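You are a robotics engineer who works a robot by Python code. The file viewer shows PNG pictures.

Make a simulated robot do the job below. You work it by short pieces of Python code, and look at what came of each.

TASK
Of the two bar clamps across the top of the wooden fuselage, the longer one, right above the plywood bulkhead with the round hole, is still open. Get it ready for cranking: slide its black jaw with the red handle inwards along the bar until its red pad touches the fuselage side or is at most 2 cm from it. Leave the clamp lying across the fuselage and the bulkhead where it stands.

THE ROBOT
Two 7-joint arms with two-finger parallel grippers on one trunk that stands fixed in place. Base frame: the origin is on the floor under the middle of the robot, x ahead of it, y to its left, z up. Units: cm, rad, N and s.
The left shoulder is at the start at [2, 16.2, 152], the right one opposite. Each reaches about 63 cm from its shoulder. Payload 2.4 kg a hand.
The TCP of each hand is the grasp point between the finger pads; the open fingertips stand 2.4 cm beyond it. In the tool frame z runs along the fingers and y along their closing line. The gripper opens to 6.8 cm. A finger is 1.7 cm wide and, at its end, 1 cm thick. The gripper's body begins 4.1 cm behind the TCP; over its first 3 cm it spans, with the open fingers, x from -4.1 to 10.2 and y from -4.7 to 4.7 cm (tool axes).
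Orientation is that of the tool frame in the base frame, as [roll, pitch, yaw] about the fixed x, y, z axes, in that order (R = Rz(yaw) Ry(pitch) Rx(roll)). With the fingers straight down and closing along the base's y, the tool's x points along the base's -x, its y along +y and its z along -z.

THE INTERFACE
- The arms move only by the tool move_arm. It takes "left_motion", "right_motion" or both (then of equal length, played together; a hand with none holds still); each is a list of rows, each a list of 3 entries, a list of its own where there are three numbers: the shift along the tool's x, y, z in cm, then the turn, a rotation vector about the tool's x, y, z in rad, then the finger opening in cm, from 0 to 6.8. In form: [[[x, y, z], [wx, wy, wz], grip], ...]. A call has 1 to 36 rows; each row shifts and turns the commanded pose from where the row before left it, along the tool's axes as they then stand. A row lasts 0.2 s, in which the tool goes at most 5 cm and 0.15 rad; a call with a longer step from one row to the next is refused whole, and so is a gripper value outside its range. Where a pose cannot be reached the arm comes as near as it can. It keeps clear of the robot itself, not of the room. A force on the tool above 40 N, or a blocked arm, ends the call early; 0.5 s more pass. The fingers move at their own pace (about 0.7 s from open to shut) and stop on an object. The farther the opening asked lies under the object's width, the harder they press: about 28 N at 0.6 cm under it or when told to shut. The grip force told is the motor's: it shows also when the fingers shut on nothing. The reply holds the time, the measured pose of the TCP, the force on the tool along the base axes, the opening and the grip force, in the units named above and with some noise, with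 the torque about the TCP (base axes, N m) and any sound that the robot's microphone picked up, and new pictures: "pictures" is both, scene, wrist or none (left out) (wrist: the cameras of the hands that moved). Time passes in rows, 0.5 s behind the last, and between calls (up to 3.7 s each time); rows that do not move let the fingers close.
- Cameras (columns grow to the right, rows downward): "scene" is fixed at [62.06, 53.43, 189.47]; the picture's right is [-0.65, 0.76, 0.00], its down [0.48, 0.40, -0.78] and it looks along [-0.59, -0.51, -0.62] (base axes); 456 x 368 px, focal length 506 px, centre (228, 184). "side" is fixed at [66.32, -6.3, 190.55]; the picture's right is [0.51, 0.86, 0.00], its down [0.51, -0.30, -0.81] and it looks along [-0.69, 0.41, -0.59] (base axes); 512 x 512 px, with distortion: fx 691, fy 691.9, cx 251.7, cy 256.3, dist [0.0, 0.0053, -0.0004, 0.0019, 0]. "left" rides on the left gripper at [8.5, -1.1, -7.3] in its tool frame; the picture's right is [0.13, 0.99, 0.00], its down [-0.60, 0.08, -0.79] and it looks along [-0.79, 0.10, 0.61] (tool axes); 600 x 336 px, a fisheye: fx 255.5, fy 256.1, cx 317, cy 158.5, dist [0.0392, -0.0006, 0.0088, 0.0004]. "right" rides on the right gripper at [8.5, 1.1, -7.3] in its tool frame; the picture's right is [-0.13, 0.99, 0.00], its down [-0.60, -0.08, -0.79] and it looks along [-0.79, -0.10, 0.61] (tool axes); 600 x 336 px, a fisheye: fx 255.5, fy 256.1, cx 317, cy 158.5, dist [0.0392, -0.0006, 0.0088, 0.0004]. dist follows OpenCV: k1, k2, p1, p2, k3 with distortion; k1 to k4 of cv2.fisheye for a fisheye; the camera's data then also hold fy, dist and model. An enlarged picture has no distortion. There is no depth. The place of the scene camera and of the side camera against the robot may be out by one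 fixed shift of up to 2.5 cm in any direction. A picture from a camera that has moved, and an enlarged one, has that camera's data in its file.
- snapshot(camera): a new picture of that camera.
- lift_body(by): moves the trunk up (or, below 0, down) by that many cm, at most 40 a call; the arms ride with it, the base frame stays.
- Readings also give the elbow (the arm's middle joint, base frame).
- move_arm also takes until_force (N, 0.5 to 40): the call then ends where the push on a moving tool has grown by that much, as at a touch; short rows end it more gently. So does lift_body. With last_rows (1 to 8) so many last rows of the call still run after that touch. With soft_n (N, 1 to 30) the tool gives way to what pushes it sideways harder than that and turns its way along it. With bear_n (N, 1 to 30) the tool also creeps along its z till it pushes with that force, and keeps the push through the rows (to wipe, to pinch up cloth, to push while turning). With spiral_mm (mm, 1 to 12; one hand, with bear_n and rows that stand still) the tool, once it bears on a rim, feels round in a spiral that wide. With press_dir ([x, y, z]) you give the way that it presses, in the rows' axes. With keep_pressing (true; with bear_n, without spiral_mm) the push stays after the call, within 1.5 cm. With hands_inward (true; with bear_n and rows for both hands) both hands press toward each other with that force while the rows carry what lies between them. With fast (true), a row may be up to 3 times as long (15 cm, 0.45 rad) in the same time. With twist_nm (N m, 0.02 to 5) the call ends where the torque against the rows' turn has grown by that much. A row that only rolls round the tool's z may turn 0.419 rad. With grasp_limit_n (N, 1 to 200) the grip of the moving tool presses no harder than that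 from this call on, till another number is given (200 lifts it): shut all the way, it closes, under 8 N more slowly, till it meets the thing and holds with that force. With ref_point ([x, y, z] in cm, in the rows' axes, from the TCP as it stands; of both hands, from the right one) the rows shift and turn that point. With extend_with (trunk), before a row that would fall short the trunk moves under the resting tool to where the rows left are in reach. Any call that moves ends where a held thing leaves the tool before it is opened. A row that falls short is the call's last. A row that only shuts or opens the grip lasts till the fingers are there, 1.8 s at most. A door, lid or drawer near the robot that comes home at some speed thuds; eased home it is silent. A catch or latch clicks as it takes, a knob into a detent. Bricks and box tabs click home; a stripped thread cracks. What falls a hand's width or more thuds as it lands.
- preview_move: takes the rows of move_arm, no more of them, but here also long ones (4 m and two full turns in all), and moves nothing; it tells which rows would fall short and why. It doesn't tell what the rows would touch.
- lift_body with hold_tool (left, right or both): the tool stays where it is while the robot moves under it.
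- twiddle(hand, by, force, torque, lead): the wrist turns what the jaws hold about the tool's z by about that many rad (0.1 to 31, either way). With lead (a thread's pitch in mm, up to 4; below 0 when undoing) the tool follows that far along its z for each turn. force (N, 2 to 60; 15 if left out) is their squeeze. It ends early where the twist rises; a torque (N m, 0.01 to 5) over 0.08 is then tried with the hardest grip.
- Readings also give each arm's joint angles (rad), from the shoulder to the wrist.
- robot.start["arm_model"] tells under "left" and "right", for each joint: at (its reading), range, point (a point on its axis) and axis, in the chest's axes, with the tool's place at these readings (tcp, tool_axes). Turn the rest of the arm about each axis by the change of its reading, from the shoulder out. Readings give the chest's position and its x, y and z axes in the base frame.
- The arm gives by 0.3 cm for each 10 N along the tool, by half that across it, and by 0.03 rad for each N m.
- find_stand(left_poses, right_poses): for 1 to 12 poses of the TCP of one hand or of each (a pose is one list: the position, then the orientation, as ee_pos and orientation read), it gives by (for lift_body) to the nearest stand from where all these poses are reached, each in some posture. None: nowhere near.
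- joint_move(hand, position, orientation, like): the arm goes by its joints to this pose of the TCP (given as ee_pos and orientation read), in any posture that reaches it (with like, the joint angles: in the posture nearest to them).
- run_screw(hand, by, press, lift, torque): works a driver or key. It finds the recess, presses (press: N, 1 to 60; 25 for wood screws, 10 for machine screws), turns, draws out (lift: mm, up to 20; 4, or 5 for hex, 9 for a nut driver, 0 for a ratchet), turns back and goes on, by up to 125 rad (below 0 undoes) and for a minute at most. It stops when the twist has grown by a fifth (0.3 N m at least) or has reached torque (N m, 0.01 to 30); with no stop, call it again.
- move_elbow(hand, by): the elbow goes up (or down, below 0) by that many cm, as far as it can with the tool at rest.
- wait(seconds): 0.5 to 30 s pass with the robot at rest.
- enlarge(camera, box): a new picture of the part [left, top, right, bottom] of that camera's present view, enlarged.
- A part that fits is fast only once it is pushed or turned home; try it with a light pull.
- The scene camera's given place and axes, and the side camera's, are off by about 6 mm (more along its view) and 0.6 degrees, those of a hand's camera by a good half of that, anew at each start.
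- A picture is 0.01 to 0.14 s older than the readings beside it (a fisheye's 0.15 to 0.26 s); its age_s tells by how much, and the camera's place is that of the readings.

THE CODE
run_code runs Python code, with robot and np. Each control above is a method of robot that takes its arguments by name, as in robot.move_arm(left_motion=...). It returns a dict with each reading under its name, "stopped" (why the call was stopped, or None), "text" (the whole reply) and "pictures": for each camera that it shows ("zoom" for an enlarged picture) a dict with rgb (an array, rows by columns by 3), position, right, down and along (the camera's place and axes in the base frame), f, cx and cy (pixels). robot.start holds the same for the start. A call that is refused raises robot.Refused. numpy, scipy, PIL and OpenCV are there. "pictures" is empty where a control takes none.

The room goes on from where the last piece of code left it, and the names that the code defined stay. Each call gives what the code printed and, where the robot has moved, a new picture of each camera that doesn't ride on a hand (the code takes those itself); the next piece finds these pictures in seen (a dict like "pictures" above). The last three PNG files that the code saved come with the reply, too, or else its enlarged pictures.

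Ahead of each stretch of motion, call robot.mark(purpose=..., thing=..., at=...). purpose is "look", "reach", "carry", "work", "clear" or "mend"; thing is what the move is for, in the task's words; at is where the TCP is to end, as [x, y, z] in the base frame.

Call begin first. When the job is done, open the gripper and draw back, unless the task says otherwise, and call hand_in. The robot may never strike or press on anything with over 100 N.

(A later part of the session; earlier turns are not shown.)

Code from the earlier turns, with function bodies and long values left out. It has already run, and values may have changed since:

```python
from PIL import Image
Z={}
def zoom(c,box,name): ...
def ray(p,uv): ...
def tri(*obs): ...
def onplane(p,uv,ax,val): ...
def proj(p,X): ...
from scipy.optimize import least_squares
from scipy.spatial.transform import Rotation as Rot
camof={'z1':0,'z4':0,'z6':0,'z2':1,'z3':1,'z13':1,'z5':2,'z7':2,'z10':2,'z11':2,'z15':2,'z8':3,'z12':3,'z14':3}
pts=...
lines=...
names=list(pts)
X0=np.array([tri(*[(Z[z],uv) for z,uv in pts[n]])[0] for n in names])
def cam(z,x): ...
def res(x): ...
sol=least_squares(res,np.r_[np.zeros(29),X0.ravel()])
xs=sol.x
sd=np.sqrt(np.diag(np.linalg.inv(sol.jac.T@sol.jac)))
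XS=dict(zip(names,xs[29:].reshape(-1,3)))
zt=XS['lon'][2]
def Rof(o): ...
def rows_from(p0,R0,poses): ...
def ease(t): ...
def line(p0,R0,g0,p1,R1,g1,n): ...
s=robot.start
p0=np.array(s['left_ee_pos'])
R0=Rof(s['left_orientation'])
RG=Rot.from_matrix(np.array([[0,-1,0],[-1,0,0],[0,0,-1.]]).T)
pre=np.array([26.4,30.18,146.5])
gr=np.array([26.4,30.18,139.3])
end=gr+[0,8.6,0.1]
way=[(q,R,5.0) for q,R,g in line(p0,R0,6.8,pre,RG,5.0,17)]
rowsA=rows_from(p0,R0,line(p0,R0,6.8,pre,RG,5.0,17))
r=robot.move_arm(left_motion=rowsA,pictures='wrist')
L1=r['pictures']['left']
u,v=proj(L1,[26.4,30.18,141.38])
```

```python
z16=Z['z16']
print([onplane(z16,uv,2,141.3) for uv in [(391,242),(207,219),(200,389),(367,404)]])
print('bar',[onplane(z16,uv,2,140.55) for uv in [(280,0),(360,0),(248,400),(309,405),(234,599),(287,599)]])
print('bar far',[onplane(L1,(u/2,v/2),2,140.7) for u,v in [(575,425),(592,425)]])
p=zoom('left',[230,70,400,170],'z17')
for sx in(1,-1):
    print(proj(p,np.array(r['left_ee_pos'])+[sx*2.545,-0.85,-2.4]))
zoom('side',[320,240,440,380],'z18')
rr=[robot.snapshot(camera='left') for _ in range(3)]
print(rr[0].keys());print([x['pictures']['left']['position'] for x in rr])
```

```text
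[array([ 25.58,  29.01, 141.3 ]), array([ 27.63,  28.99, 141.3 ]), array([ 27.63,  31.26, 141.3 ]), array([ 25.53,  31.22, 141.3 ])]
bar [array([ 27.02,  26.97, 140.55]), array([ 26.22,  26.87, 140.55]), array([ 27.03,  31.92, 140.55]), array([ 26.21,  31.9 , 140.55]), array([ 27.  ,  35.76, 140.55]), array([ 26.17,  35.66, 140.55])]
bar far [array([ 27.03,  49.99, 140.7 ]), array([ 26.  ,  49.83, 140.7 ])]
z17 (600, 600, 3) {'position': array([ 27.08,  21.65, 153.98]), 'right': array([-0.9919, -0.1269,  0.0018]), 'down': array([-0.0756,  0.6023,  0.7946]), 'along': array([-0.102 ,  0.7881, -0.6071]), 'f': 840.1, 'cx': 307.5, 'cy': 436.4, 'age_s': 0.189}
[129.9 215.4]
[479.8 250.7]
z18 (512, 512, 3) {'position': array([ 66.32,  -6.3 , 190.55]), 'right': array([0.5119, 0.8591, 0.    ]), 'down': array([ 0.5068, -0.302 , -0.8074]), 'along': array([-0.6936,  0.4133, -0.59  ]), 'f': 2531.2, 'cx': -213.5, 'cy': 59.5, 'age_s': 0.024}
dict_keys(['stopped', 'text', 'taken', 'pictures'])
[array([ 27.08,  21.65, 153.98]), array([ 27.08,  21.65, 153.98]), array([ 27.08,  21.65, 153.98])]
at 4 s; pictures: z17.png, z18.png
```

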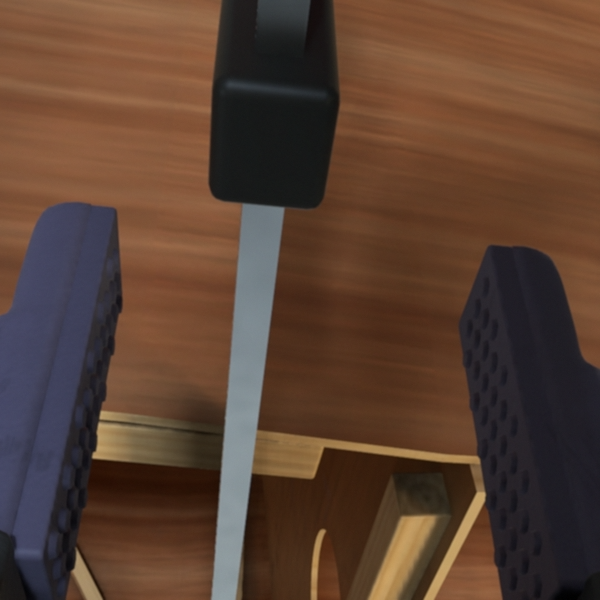

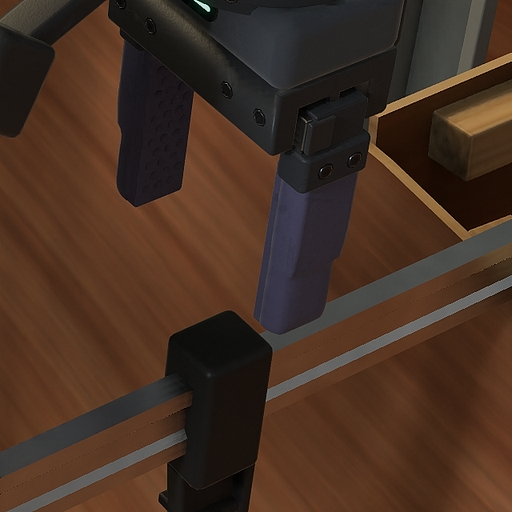

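```python
gr=np.array([26.55,30.13,139.35])
pc=np.array(r['left_ee_pos'])
robot.mark(purpose='reach',thing='black jaw with the red handle of the longer bar clamp',at=gr.tolist())
r=robot.move_arm(left_motion=rows_from(pc,RG,line(pc,RG,5.0,gr,RG,3.8,8)),pictures='wrist');print(r['text'])
L2=r['pictures']['left'];Image.fromarray(L2['rgb']).resize((1200,672),Image.LANCZOS).save('L2.png')
p=zoom('left',[230,70,400,220],'z19')
```

```text
time: 6.7
left_ee_pos: [26.51, 29.81, 139.21]
left_orientation: [-3.141, 0.0, -1.569]
left_ft_force: [-0.1, 0.0, 0.8]
left_wrist_torque: [-0.01, 0.03, 0.01]
left_grip_width: 3.69
left_gripper_force: 0.1
left_joint angles: [-0.15, 2.215, -0.082, 2.091, 2.049, -1.065, 1.99]
left_elbow: [6.82, 35.61, 165.97]
right_ee_pos: [27.78, 0.46, 154.56]
right_orientation: [-3.14, -0.003, 3.14]
right_ft_force: [0.1, 1.0, -0.3]
right_wrist_torque: [0.03, -0.02, -0.01]
right_grip_width: 6.82
right_gripper_force: 0.1
right_joint angles: [1.965, 0.248, -1.234, 1.611, -1.141, 1.958, -1.627]
right_elbow: [23.64, -19.65, 161.67]
left joints allow a turn about the tool's z of: [5.061, -1.222]
trunk travel left (down, up): [-73.3, 11.7]
chest position: [0.58, 0.32, 151.95]
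chest axes: [[1.0, 0.0, -0.0051], [0.0, 1.0, -0.0019], [0.0051, 0.0019, 1.0]]
z19 (600, 600, 3) {'position': array([ 27.52,  21.38, 146.52]), 'right': array([-0.9915, -0.1305, -0.0011]), 'down': array([-0.0802,  0.6037,  0.7932]), 'along': array([-0.1028,  0.7865, -0.609 ]), 'f': 840.1, 'cx': 307.5, 'cy': 349.5, 'age_s': 0.184}
at 7 s; pictures: scene, side, L2.png, z19.png
```

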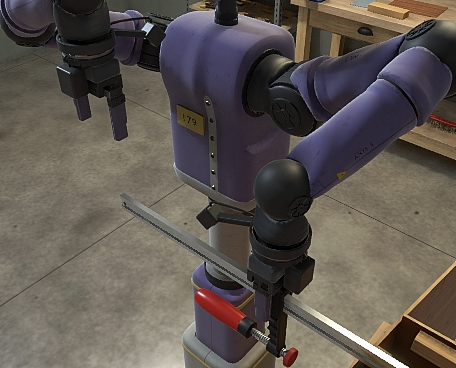

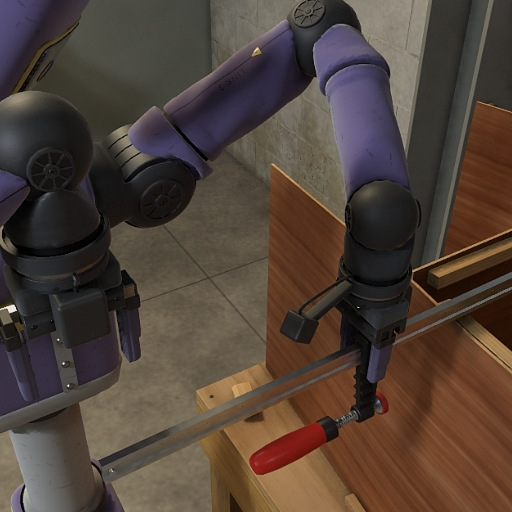

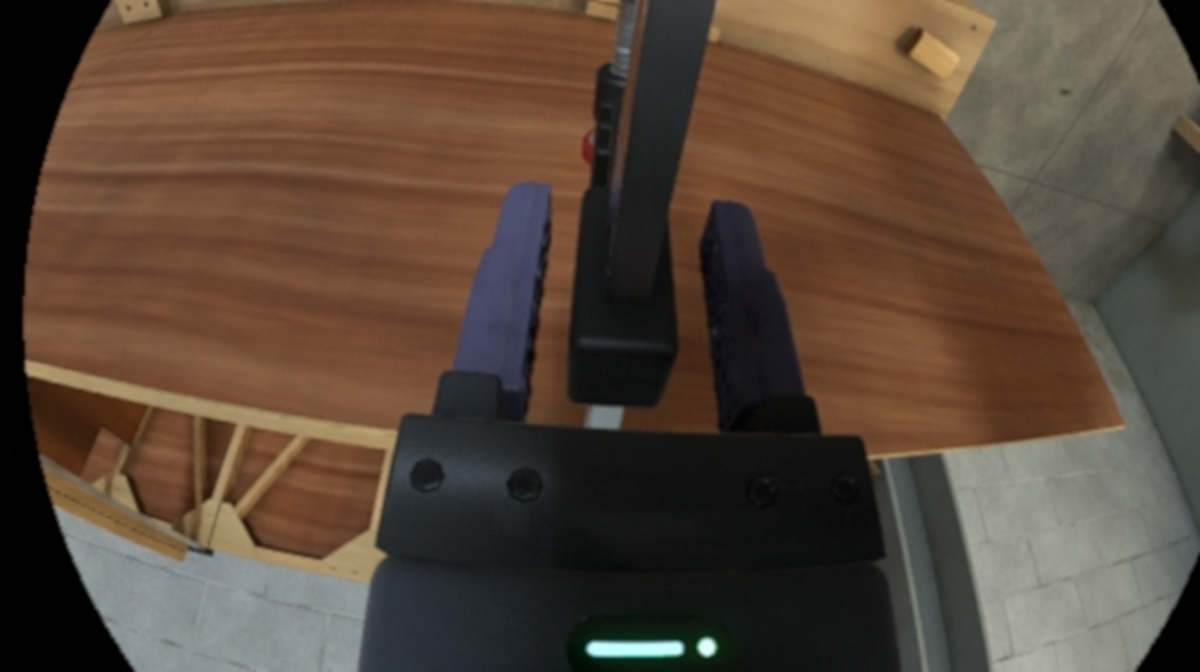

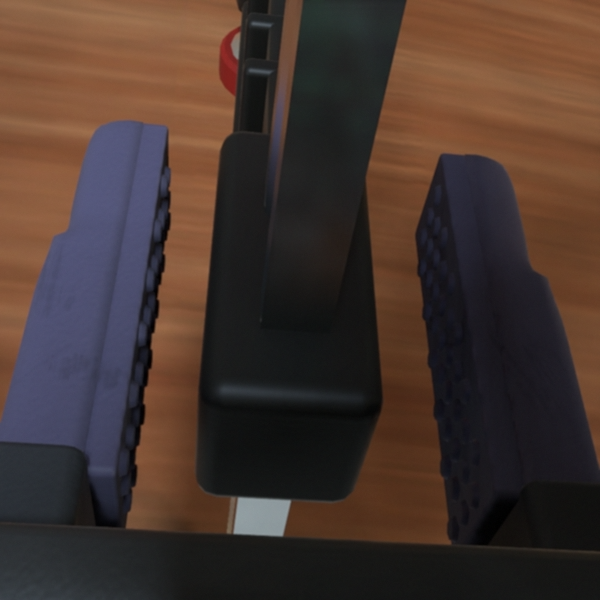

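```python
print([onplane(Z['z19'],uv,2,141.3) for uv in [(382,405),(200,390),(197,486),(350,499)]])
r=robot.move_arm(left_motion=[[[-0.2,-0.04,0],[0,0,0],0.0],[[0,0,0],[0,0,0],0.0],[[0,0,0],[0,0,0],0.0],[[0,0,0],[0,0,0],0.0]],grasp_limit_n=22)
print({k:v for k,v in r.items() if k.startswith('left_') or k=='stopped'})
D=np.array([-0.001,1,0.012])
if r['stopped'] is None and 1.5<r['left_grip_width']<2.4 and np.linalg.norm(r['left_ft_force'])<12:
    pc=np.array(r['left_ee_pos']);pgrip=pc.copy()
    robot.mark(purpose='work',thing='black jaw with the red handle, slid inwards along the bar',at=(pc+D*8.4).tolist())
    r=robot.move_arm(left_motion=rows_from(pc,RG,[(pc+D*0.5*i,RG,0) for i in range(1,5)]),until_force=15);print(r['text'])
zoom('side',[70,420,160,510],'z20')
zoom('side',[240,310,420,490],'z21')
```

```text
[array([ 25.68,  29.02, 141.3 ]), array([ 27.7 ,  28.99, 141.3 ]), array([ 27.68,  31.19, 141.3 ]), array([ 25.65,  31.28, 141.3 ])]
{'stopped': None, 'left_ee_pos': [26.65, 30.09, 139.27], 'left_orientation': [3.141, -0.001, -1.569], 'left_ft_force': [2.3, 0.9, 0.0], 'left_mean force': [1.26, 0.52, -0.07], 'left_wrist_torque': [-0.02, -0.03, 0.01], 'left_grip_width': 2.09, 'left_gripper_force': 20.9, 'left_joint angles': [-0.148, 2.21, -0.084, 2.08, 2.053, -1.072, 1.979], 'left_elbow': [6.8, 35.27, 165.54]}
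time: 8.8
left_ee_pos: [26.58, 31.69, 139.37]
left_orientation: [-3.14, -0.003, -1.572]
left_ft_force: [2.2, -6.0, -0.2]
left_wrist_torque: [-0.1, -0.01, -0.1]
left_grip_width: 2.09
left_gripper_force: 20.9
left_joint angles: [-0.105, 2.169, -0.143, 2.021, 2.046, -1.105, 1.894]
left_elbow: [6.22, 36.45, 164.79]
right_ee_pos: [27.87, 0.28, 154.42]
right_orientation: [-3.14, -0.003, -3.142]
right_ft_force: [-0.7, -0.2, -0.4]
right_wrist_torque: [0.0, -0.02, 0.02]
right_grip_width: 6.82
right_gripper_force: 0.0
right_joint angles: [1.965, 0.244, -1.236, 1.613, -1.141, 1.957, -1.623]
right_elbow: [23.56, -19.8, 161.81]
left joints allow a turn about the tool's z of: [5.061, -1.396]
trunk travel left (down, up): [-73.3, 11.7]
chest position: [0.75, -0.08, 151.97]
chest axes: [[1.0, -0.0001, -0.0056], [0.0001, 1.0, 0.0002], [0.0056, -0.0002, 1.0]]
z20 (512, 512, 3) {'position': array([ 66.32,  -6.3 , 190.55]), 'right': array([0.5119, 0.8591, 0.    ]), 'down': array([ 0.5068, -0.302 , -0.8074]), 'along': array([-0.6936,  0.4133, -0.59  ]), 'f': 3917.0, 'cx': 1032.7, 'cy': -927.1, 'age_s': 0.022}
z21 (512, 512, 3) {'position': array([ 66.32,  -6.3 , 190.55]), 'right': array([0.5119, 0.8591, 0.    ]), 'down': array([ 0.5068, -0.302 , -0.8074]), 'along': array([-0.6936,  0.4133, -0.59  ]), 'f': 1966.6, 'cx': 33.7, 'cy': -152.7, 'age_s': 0.022}
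at 9 s; pictures: scene, side, z20.png, z21.png
```

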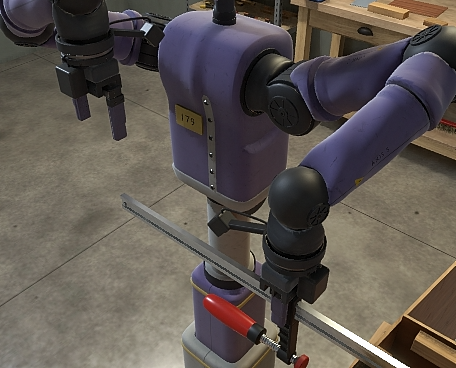

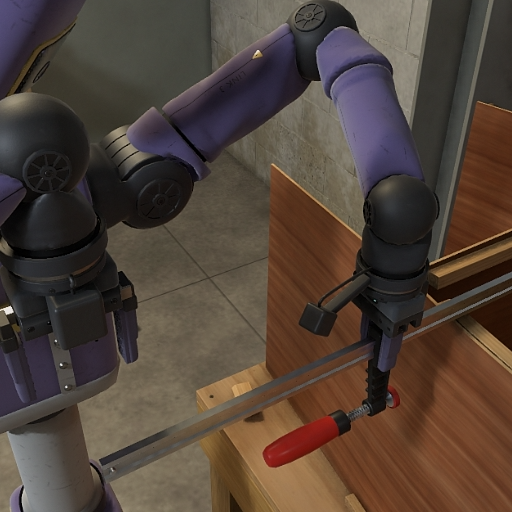

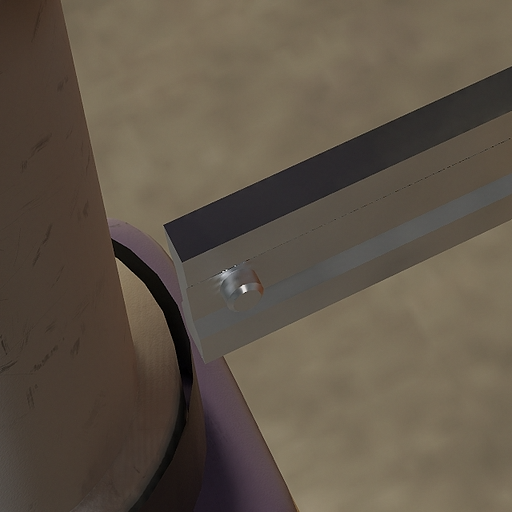

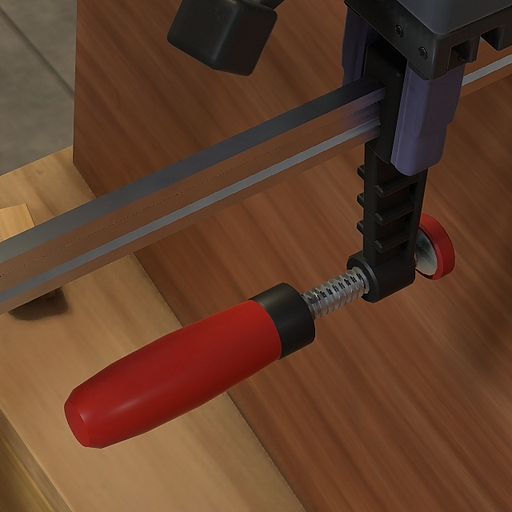

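```python
print('skin top edge',[onplane(Z['z17'],uv,2,137.9) for uv in [(101,411),(222,424),(262,429)]])
pc=np.array(r['left_ee_pos']);D=np.array([0.004,1,0.012]);dist=6.6
robot.mark(purpose='work',thing='black jaw with the red handle, slid inwards along the bar',at=(pc+D*dist).tolist())
steps=np.cumsum([0.3]+[0.48]*12+[0.34,0.2])
r=robot.move_arm(left_motion=rows_from(pc,RG,[(pc+D*t,RG,0) for t in steps]),until_force=8,pictures='wrist');print(r['text'])
L3=r['pictures']['left'];Image.fromarray(L3['rgb']).resize((1200,672),Image.LANCZOS).save('L3.png')
zoom('side',[70,420,160,510],'z22')
zoom('side',[330,260,510,440],'z23')
```

```text
skin top edge [array([ 30.75,  42.05, 137.9 ]), array([ 27.08,  42.23, 137.9 ]), array([ 25.83,  42.32, 137.9 ])]
time: 12.1
left_ee_pos: [26.57, 38.42, 139.51]
left_orientation: [-3.14, -0.005, -1.572]
left_ft_force: [-1.3, -5.5, 1.2]
left_wrist_torque: [-0.07, -0.03, 0.0]
left_grip_width: 2.09
left_gripper_force: 20.8
left_joint angles: [-0.045, 2.077, -0.25, 1.777, 2.042, -1.206, 1.634]
left_elbow: [5.02, 37.72, 162.56]
right_ee_pos: [27.87, 0.25, 154.41]
right_orientation: [-3.141, -0.003, 3.14]
right_ft_force: [0.5, -0.3, 0.0]
right_wrist_torque: [-0.03, 0.0, 0.01]
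right_grip_width: 6.82
right_gripper_force: 0.2
right_joint angles: [1.962, 0.244, -1.237, 1.604, -1.147, 1.958, -1.632]
right_elbow: [23.56, -19.8, 161.81]
left joints allow a turn about the tool's z of: [4.712, -1.745]
trunk travel left (down, up): [-73.3, 11.7]
chest position: [0.39, -0.13, 151.96]
chest axes: [[1.0, 0.0, -0.0042], [0.0, 1.0, 0.0003], [0.0042, -0.0003, 1.0]]
z22 (512, 512, 3) {'position': array([ 66.32,  -6.3 , 190.55]), 'right': array([0.5119, 0.8591, 0.    ]), 'down': array([ 0.5068, -0.302 , -0.8074]), 'along': array([-0.6936,  0.4133, -0.59  ]), 'f': 3917.0, 'cx': 1032.7, 'cy': -927.1, 'age_s': 0.025}
z23 (512, 512, 3) {'position': array([ 66.32,  -6.3 , 190.55]), 'right': array([0.5119, 0.8591, 0.    ]), 'down': array([ 0.5068, -0.302 , -0.8074]), 'along': array([-0.6936,  0.4133, -0.59  ]), 'f': 1968.3, 'cx': -222.4, 'cy': -10.6, 'age_s': 0.025}
at 12 s; pictures: scene, side, L3.png, z22.png, z23.png
```

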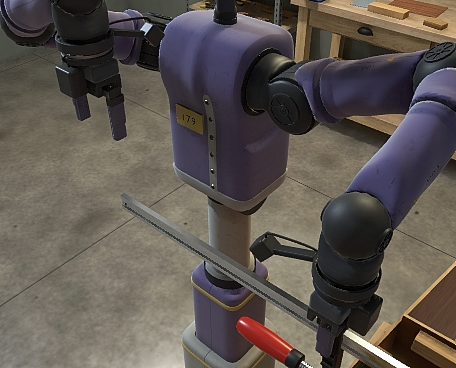

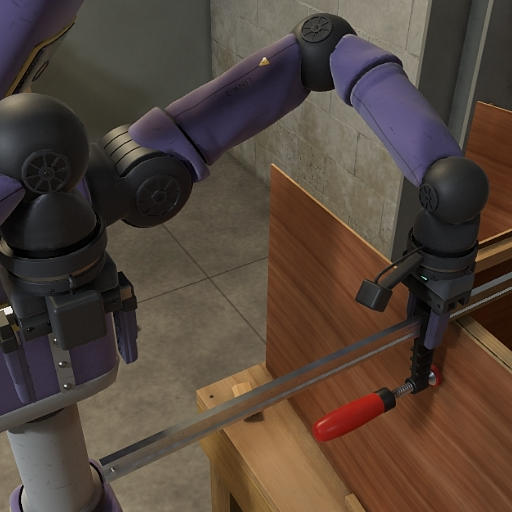

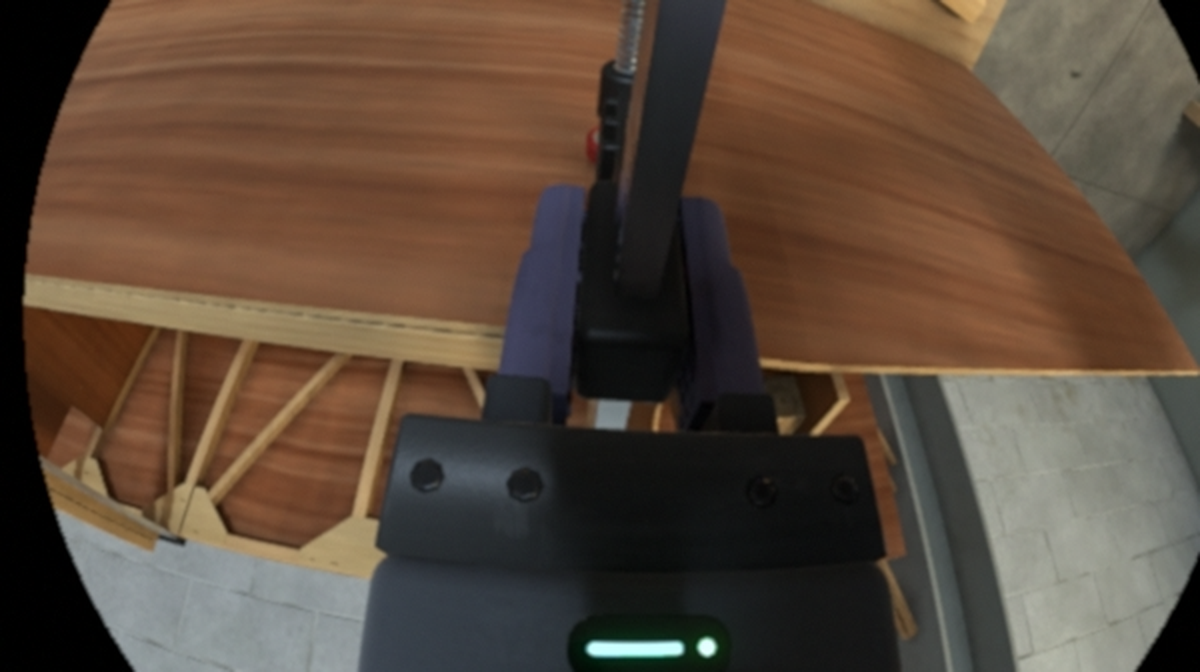

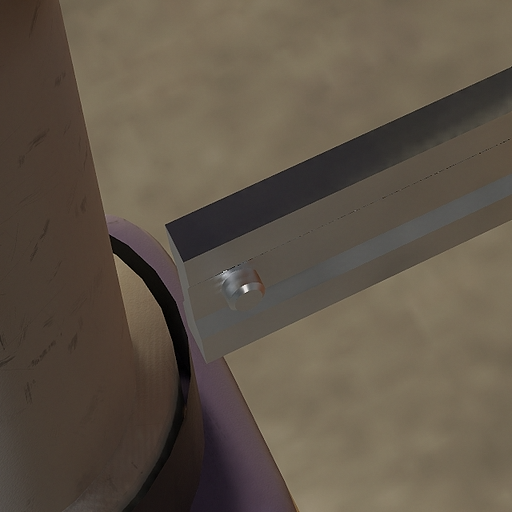

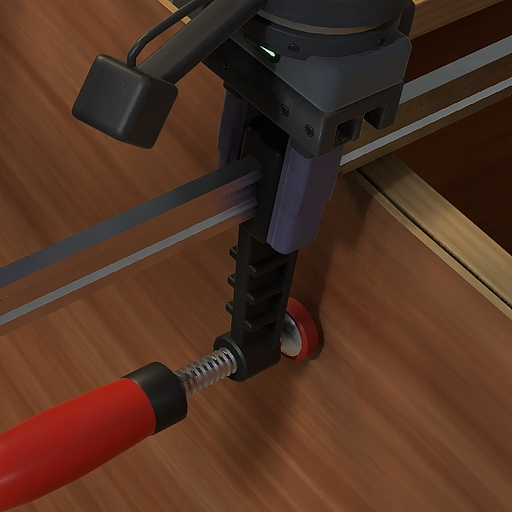

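```python
pc=np.array(r['left_ee_pos']);up=pc+[0,-2,14]
robot.mark(purpose='clear',thing='black jaw with the red handle',at=up.tolist())
rows=[[[0,0,0],[0,0,0],4.5],[[0,0,0],[0,0,0],4.5]]+rows_from(pc,RG,line(pc,RG,6.8,up,RG,6.8,8))
r=robot.move_arm(left_motion=rows,pictures='wrist');print(r['text'])
L4=r['pictures']['left']
u,v=proj(L4,[26.5,41.7,133]);print(u,v)
zoom('left',[int(u-70),max(0,int(v-50)),int(u+70),max(0,int(v-50))+100],'z24')
zoom('side',[330,260,510,440],'z25')
zoom('right',[400,0,600,150],'z26')
```

```text
time: 15.4
left_ee_pos: [26.58, 36.82, 153.21]
left_orientation: [-3.14, -0.002, -1.572]
left_ft_force: [-0.6, -0.3, 0.5]
left_wrist_torque: [0.01, -0.02, -0.01]
left_grip_width: 6.8
left_gripper_force: 0.0
left_joint angles: [0.044, 2.286, -0.012, 1.578, 2.286, -1.593, 1.566]
left_elbow: [3.98, 34.26, 167.75]
right_ee_pos: [27.87, 0.49, 154.43]
right_orientation: [-3.14, -0.003, 3.14]
right_ft_force: [-0.2, -0.3, 0.1]
right_wrist_torque: [0.01, 0.0, 0.01]
right_grip_width: 6.82
right_gripper_force: 0.1
right_joint angles: [1.963, 0.25, -1.236, 1.613, -1.143, 1.958, -1.627]
right_elbow: [23.51, -19.63, 161.97]
left joints allow a turn about the tool's z of: [4.712, -1.571]
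trunk travel left (down, up): [-73.3, 11.7]
chest position: [0.63, 0.21, 151.95]
chest axes: [[1.0, 0.0, -0.005], [0.0, 1.0, -0.0021], [0.005, 0.0021, 1.0]]
313.5 40.4
z24 (600, 600, 3) {'position': array([ 27.76,  28.18, 160.62]), 'right': array([-0.9917, -0.1286, -0.0032]), 'down': array([-0.0811,  0.6052,  0.7919]), 'along': array([-0.0999,  0.7855, -0.6107]), 'f': 945.3, 'cx': 317.9, 'cy': 749.4, 'age_s': 0.18}
z25 (512, 512, 3) {'position': array([ 66.32,  -6.3 , 190.55]), 'right': array([0.5119, 0.8591, 0.    ]), 'down': array([ 0.5068, -0.302 , -0.8074]), 'along': array([-0.6936,  0.4133, -0.59  ]), 'f': 1968.3, 'cx': -222.4, 'cy': -10.6, 'age_s': 0.048}
z26 (600, 600, 3) {'position': array([ 19.31,   1.41, 161.75]), 'right': array([1.302e-01, 9.915e-01, 8.000e-04]), 'down': array([ 0.6057, -0.0802,  0.7916]), 'along': array([ 0.785 , -0.1027, -0.6109]), 'f': 284.3, 'cx': -9.9, 'cy': 609.6, 'age_s': 0.221}
at 15 s; pictures: scene, side, z24.png, z25.png, z26.png
```

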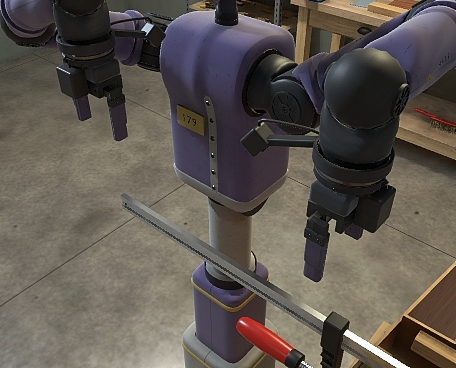

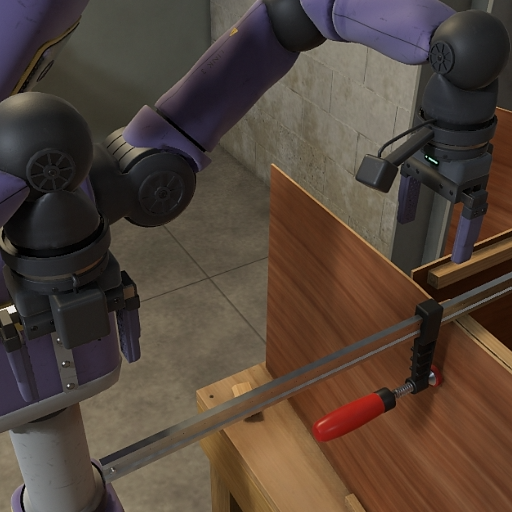

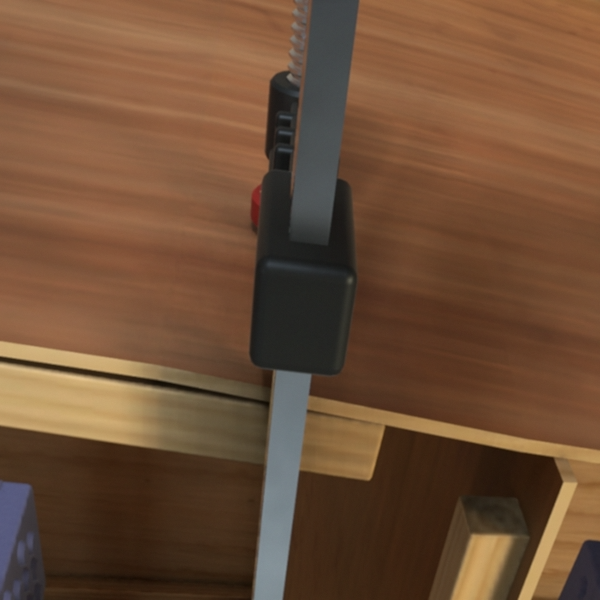

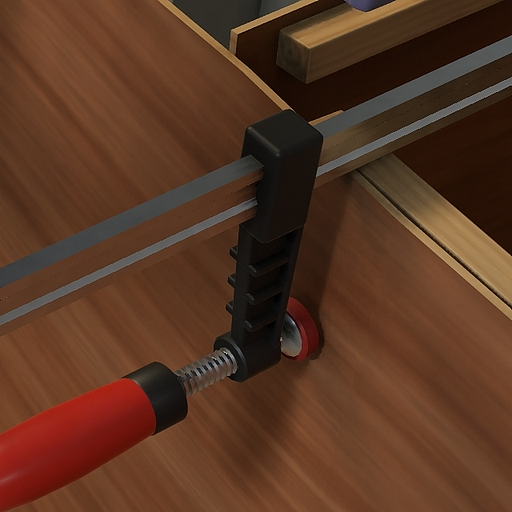

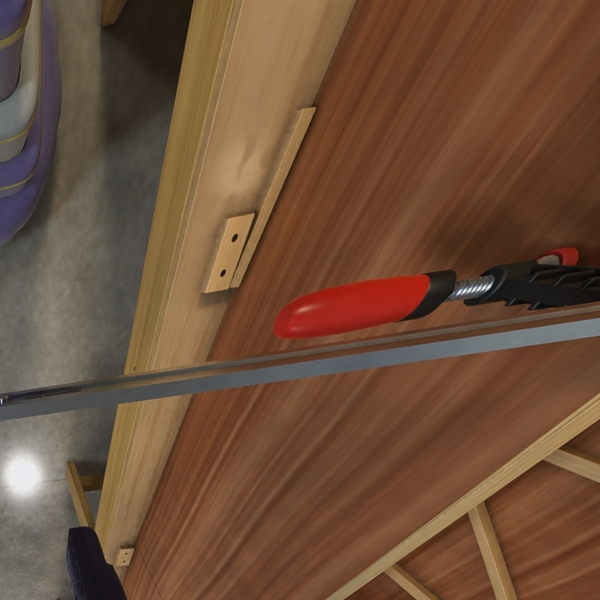

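Request:
hand_in()

```text
Handed in.
```

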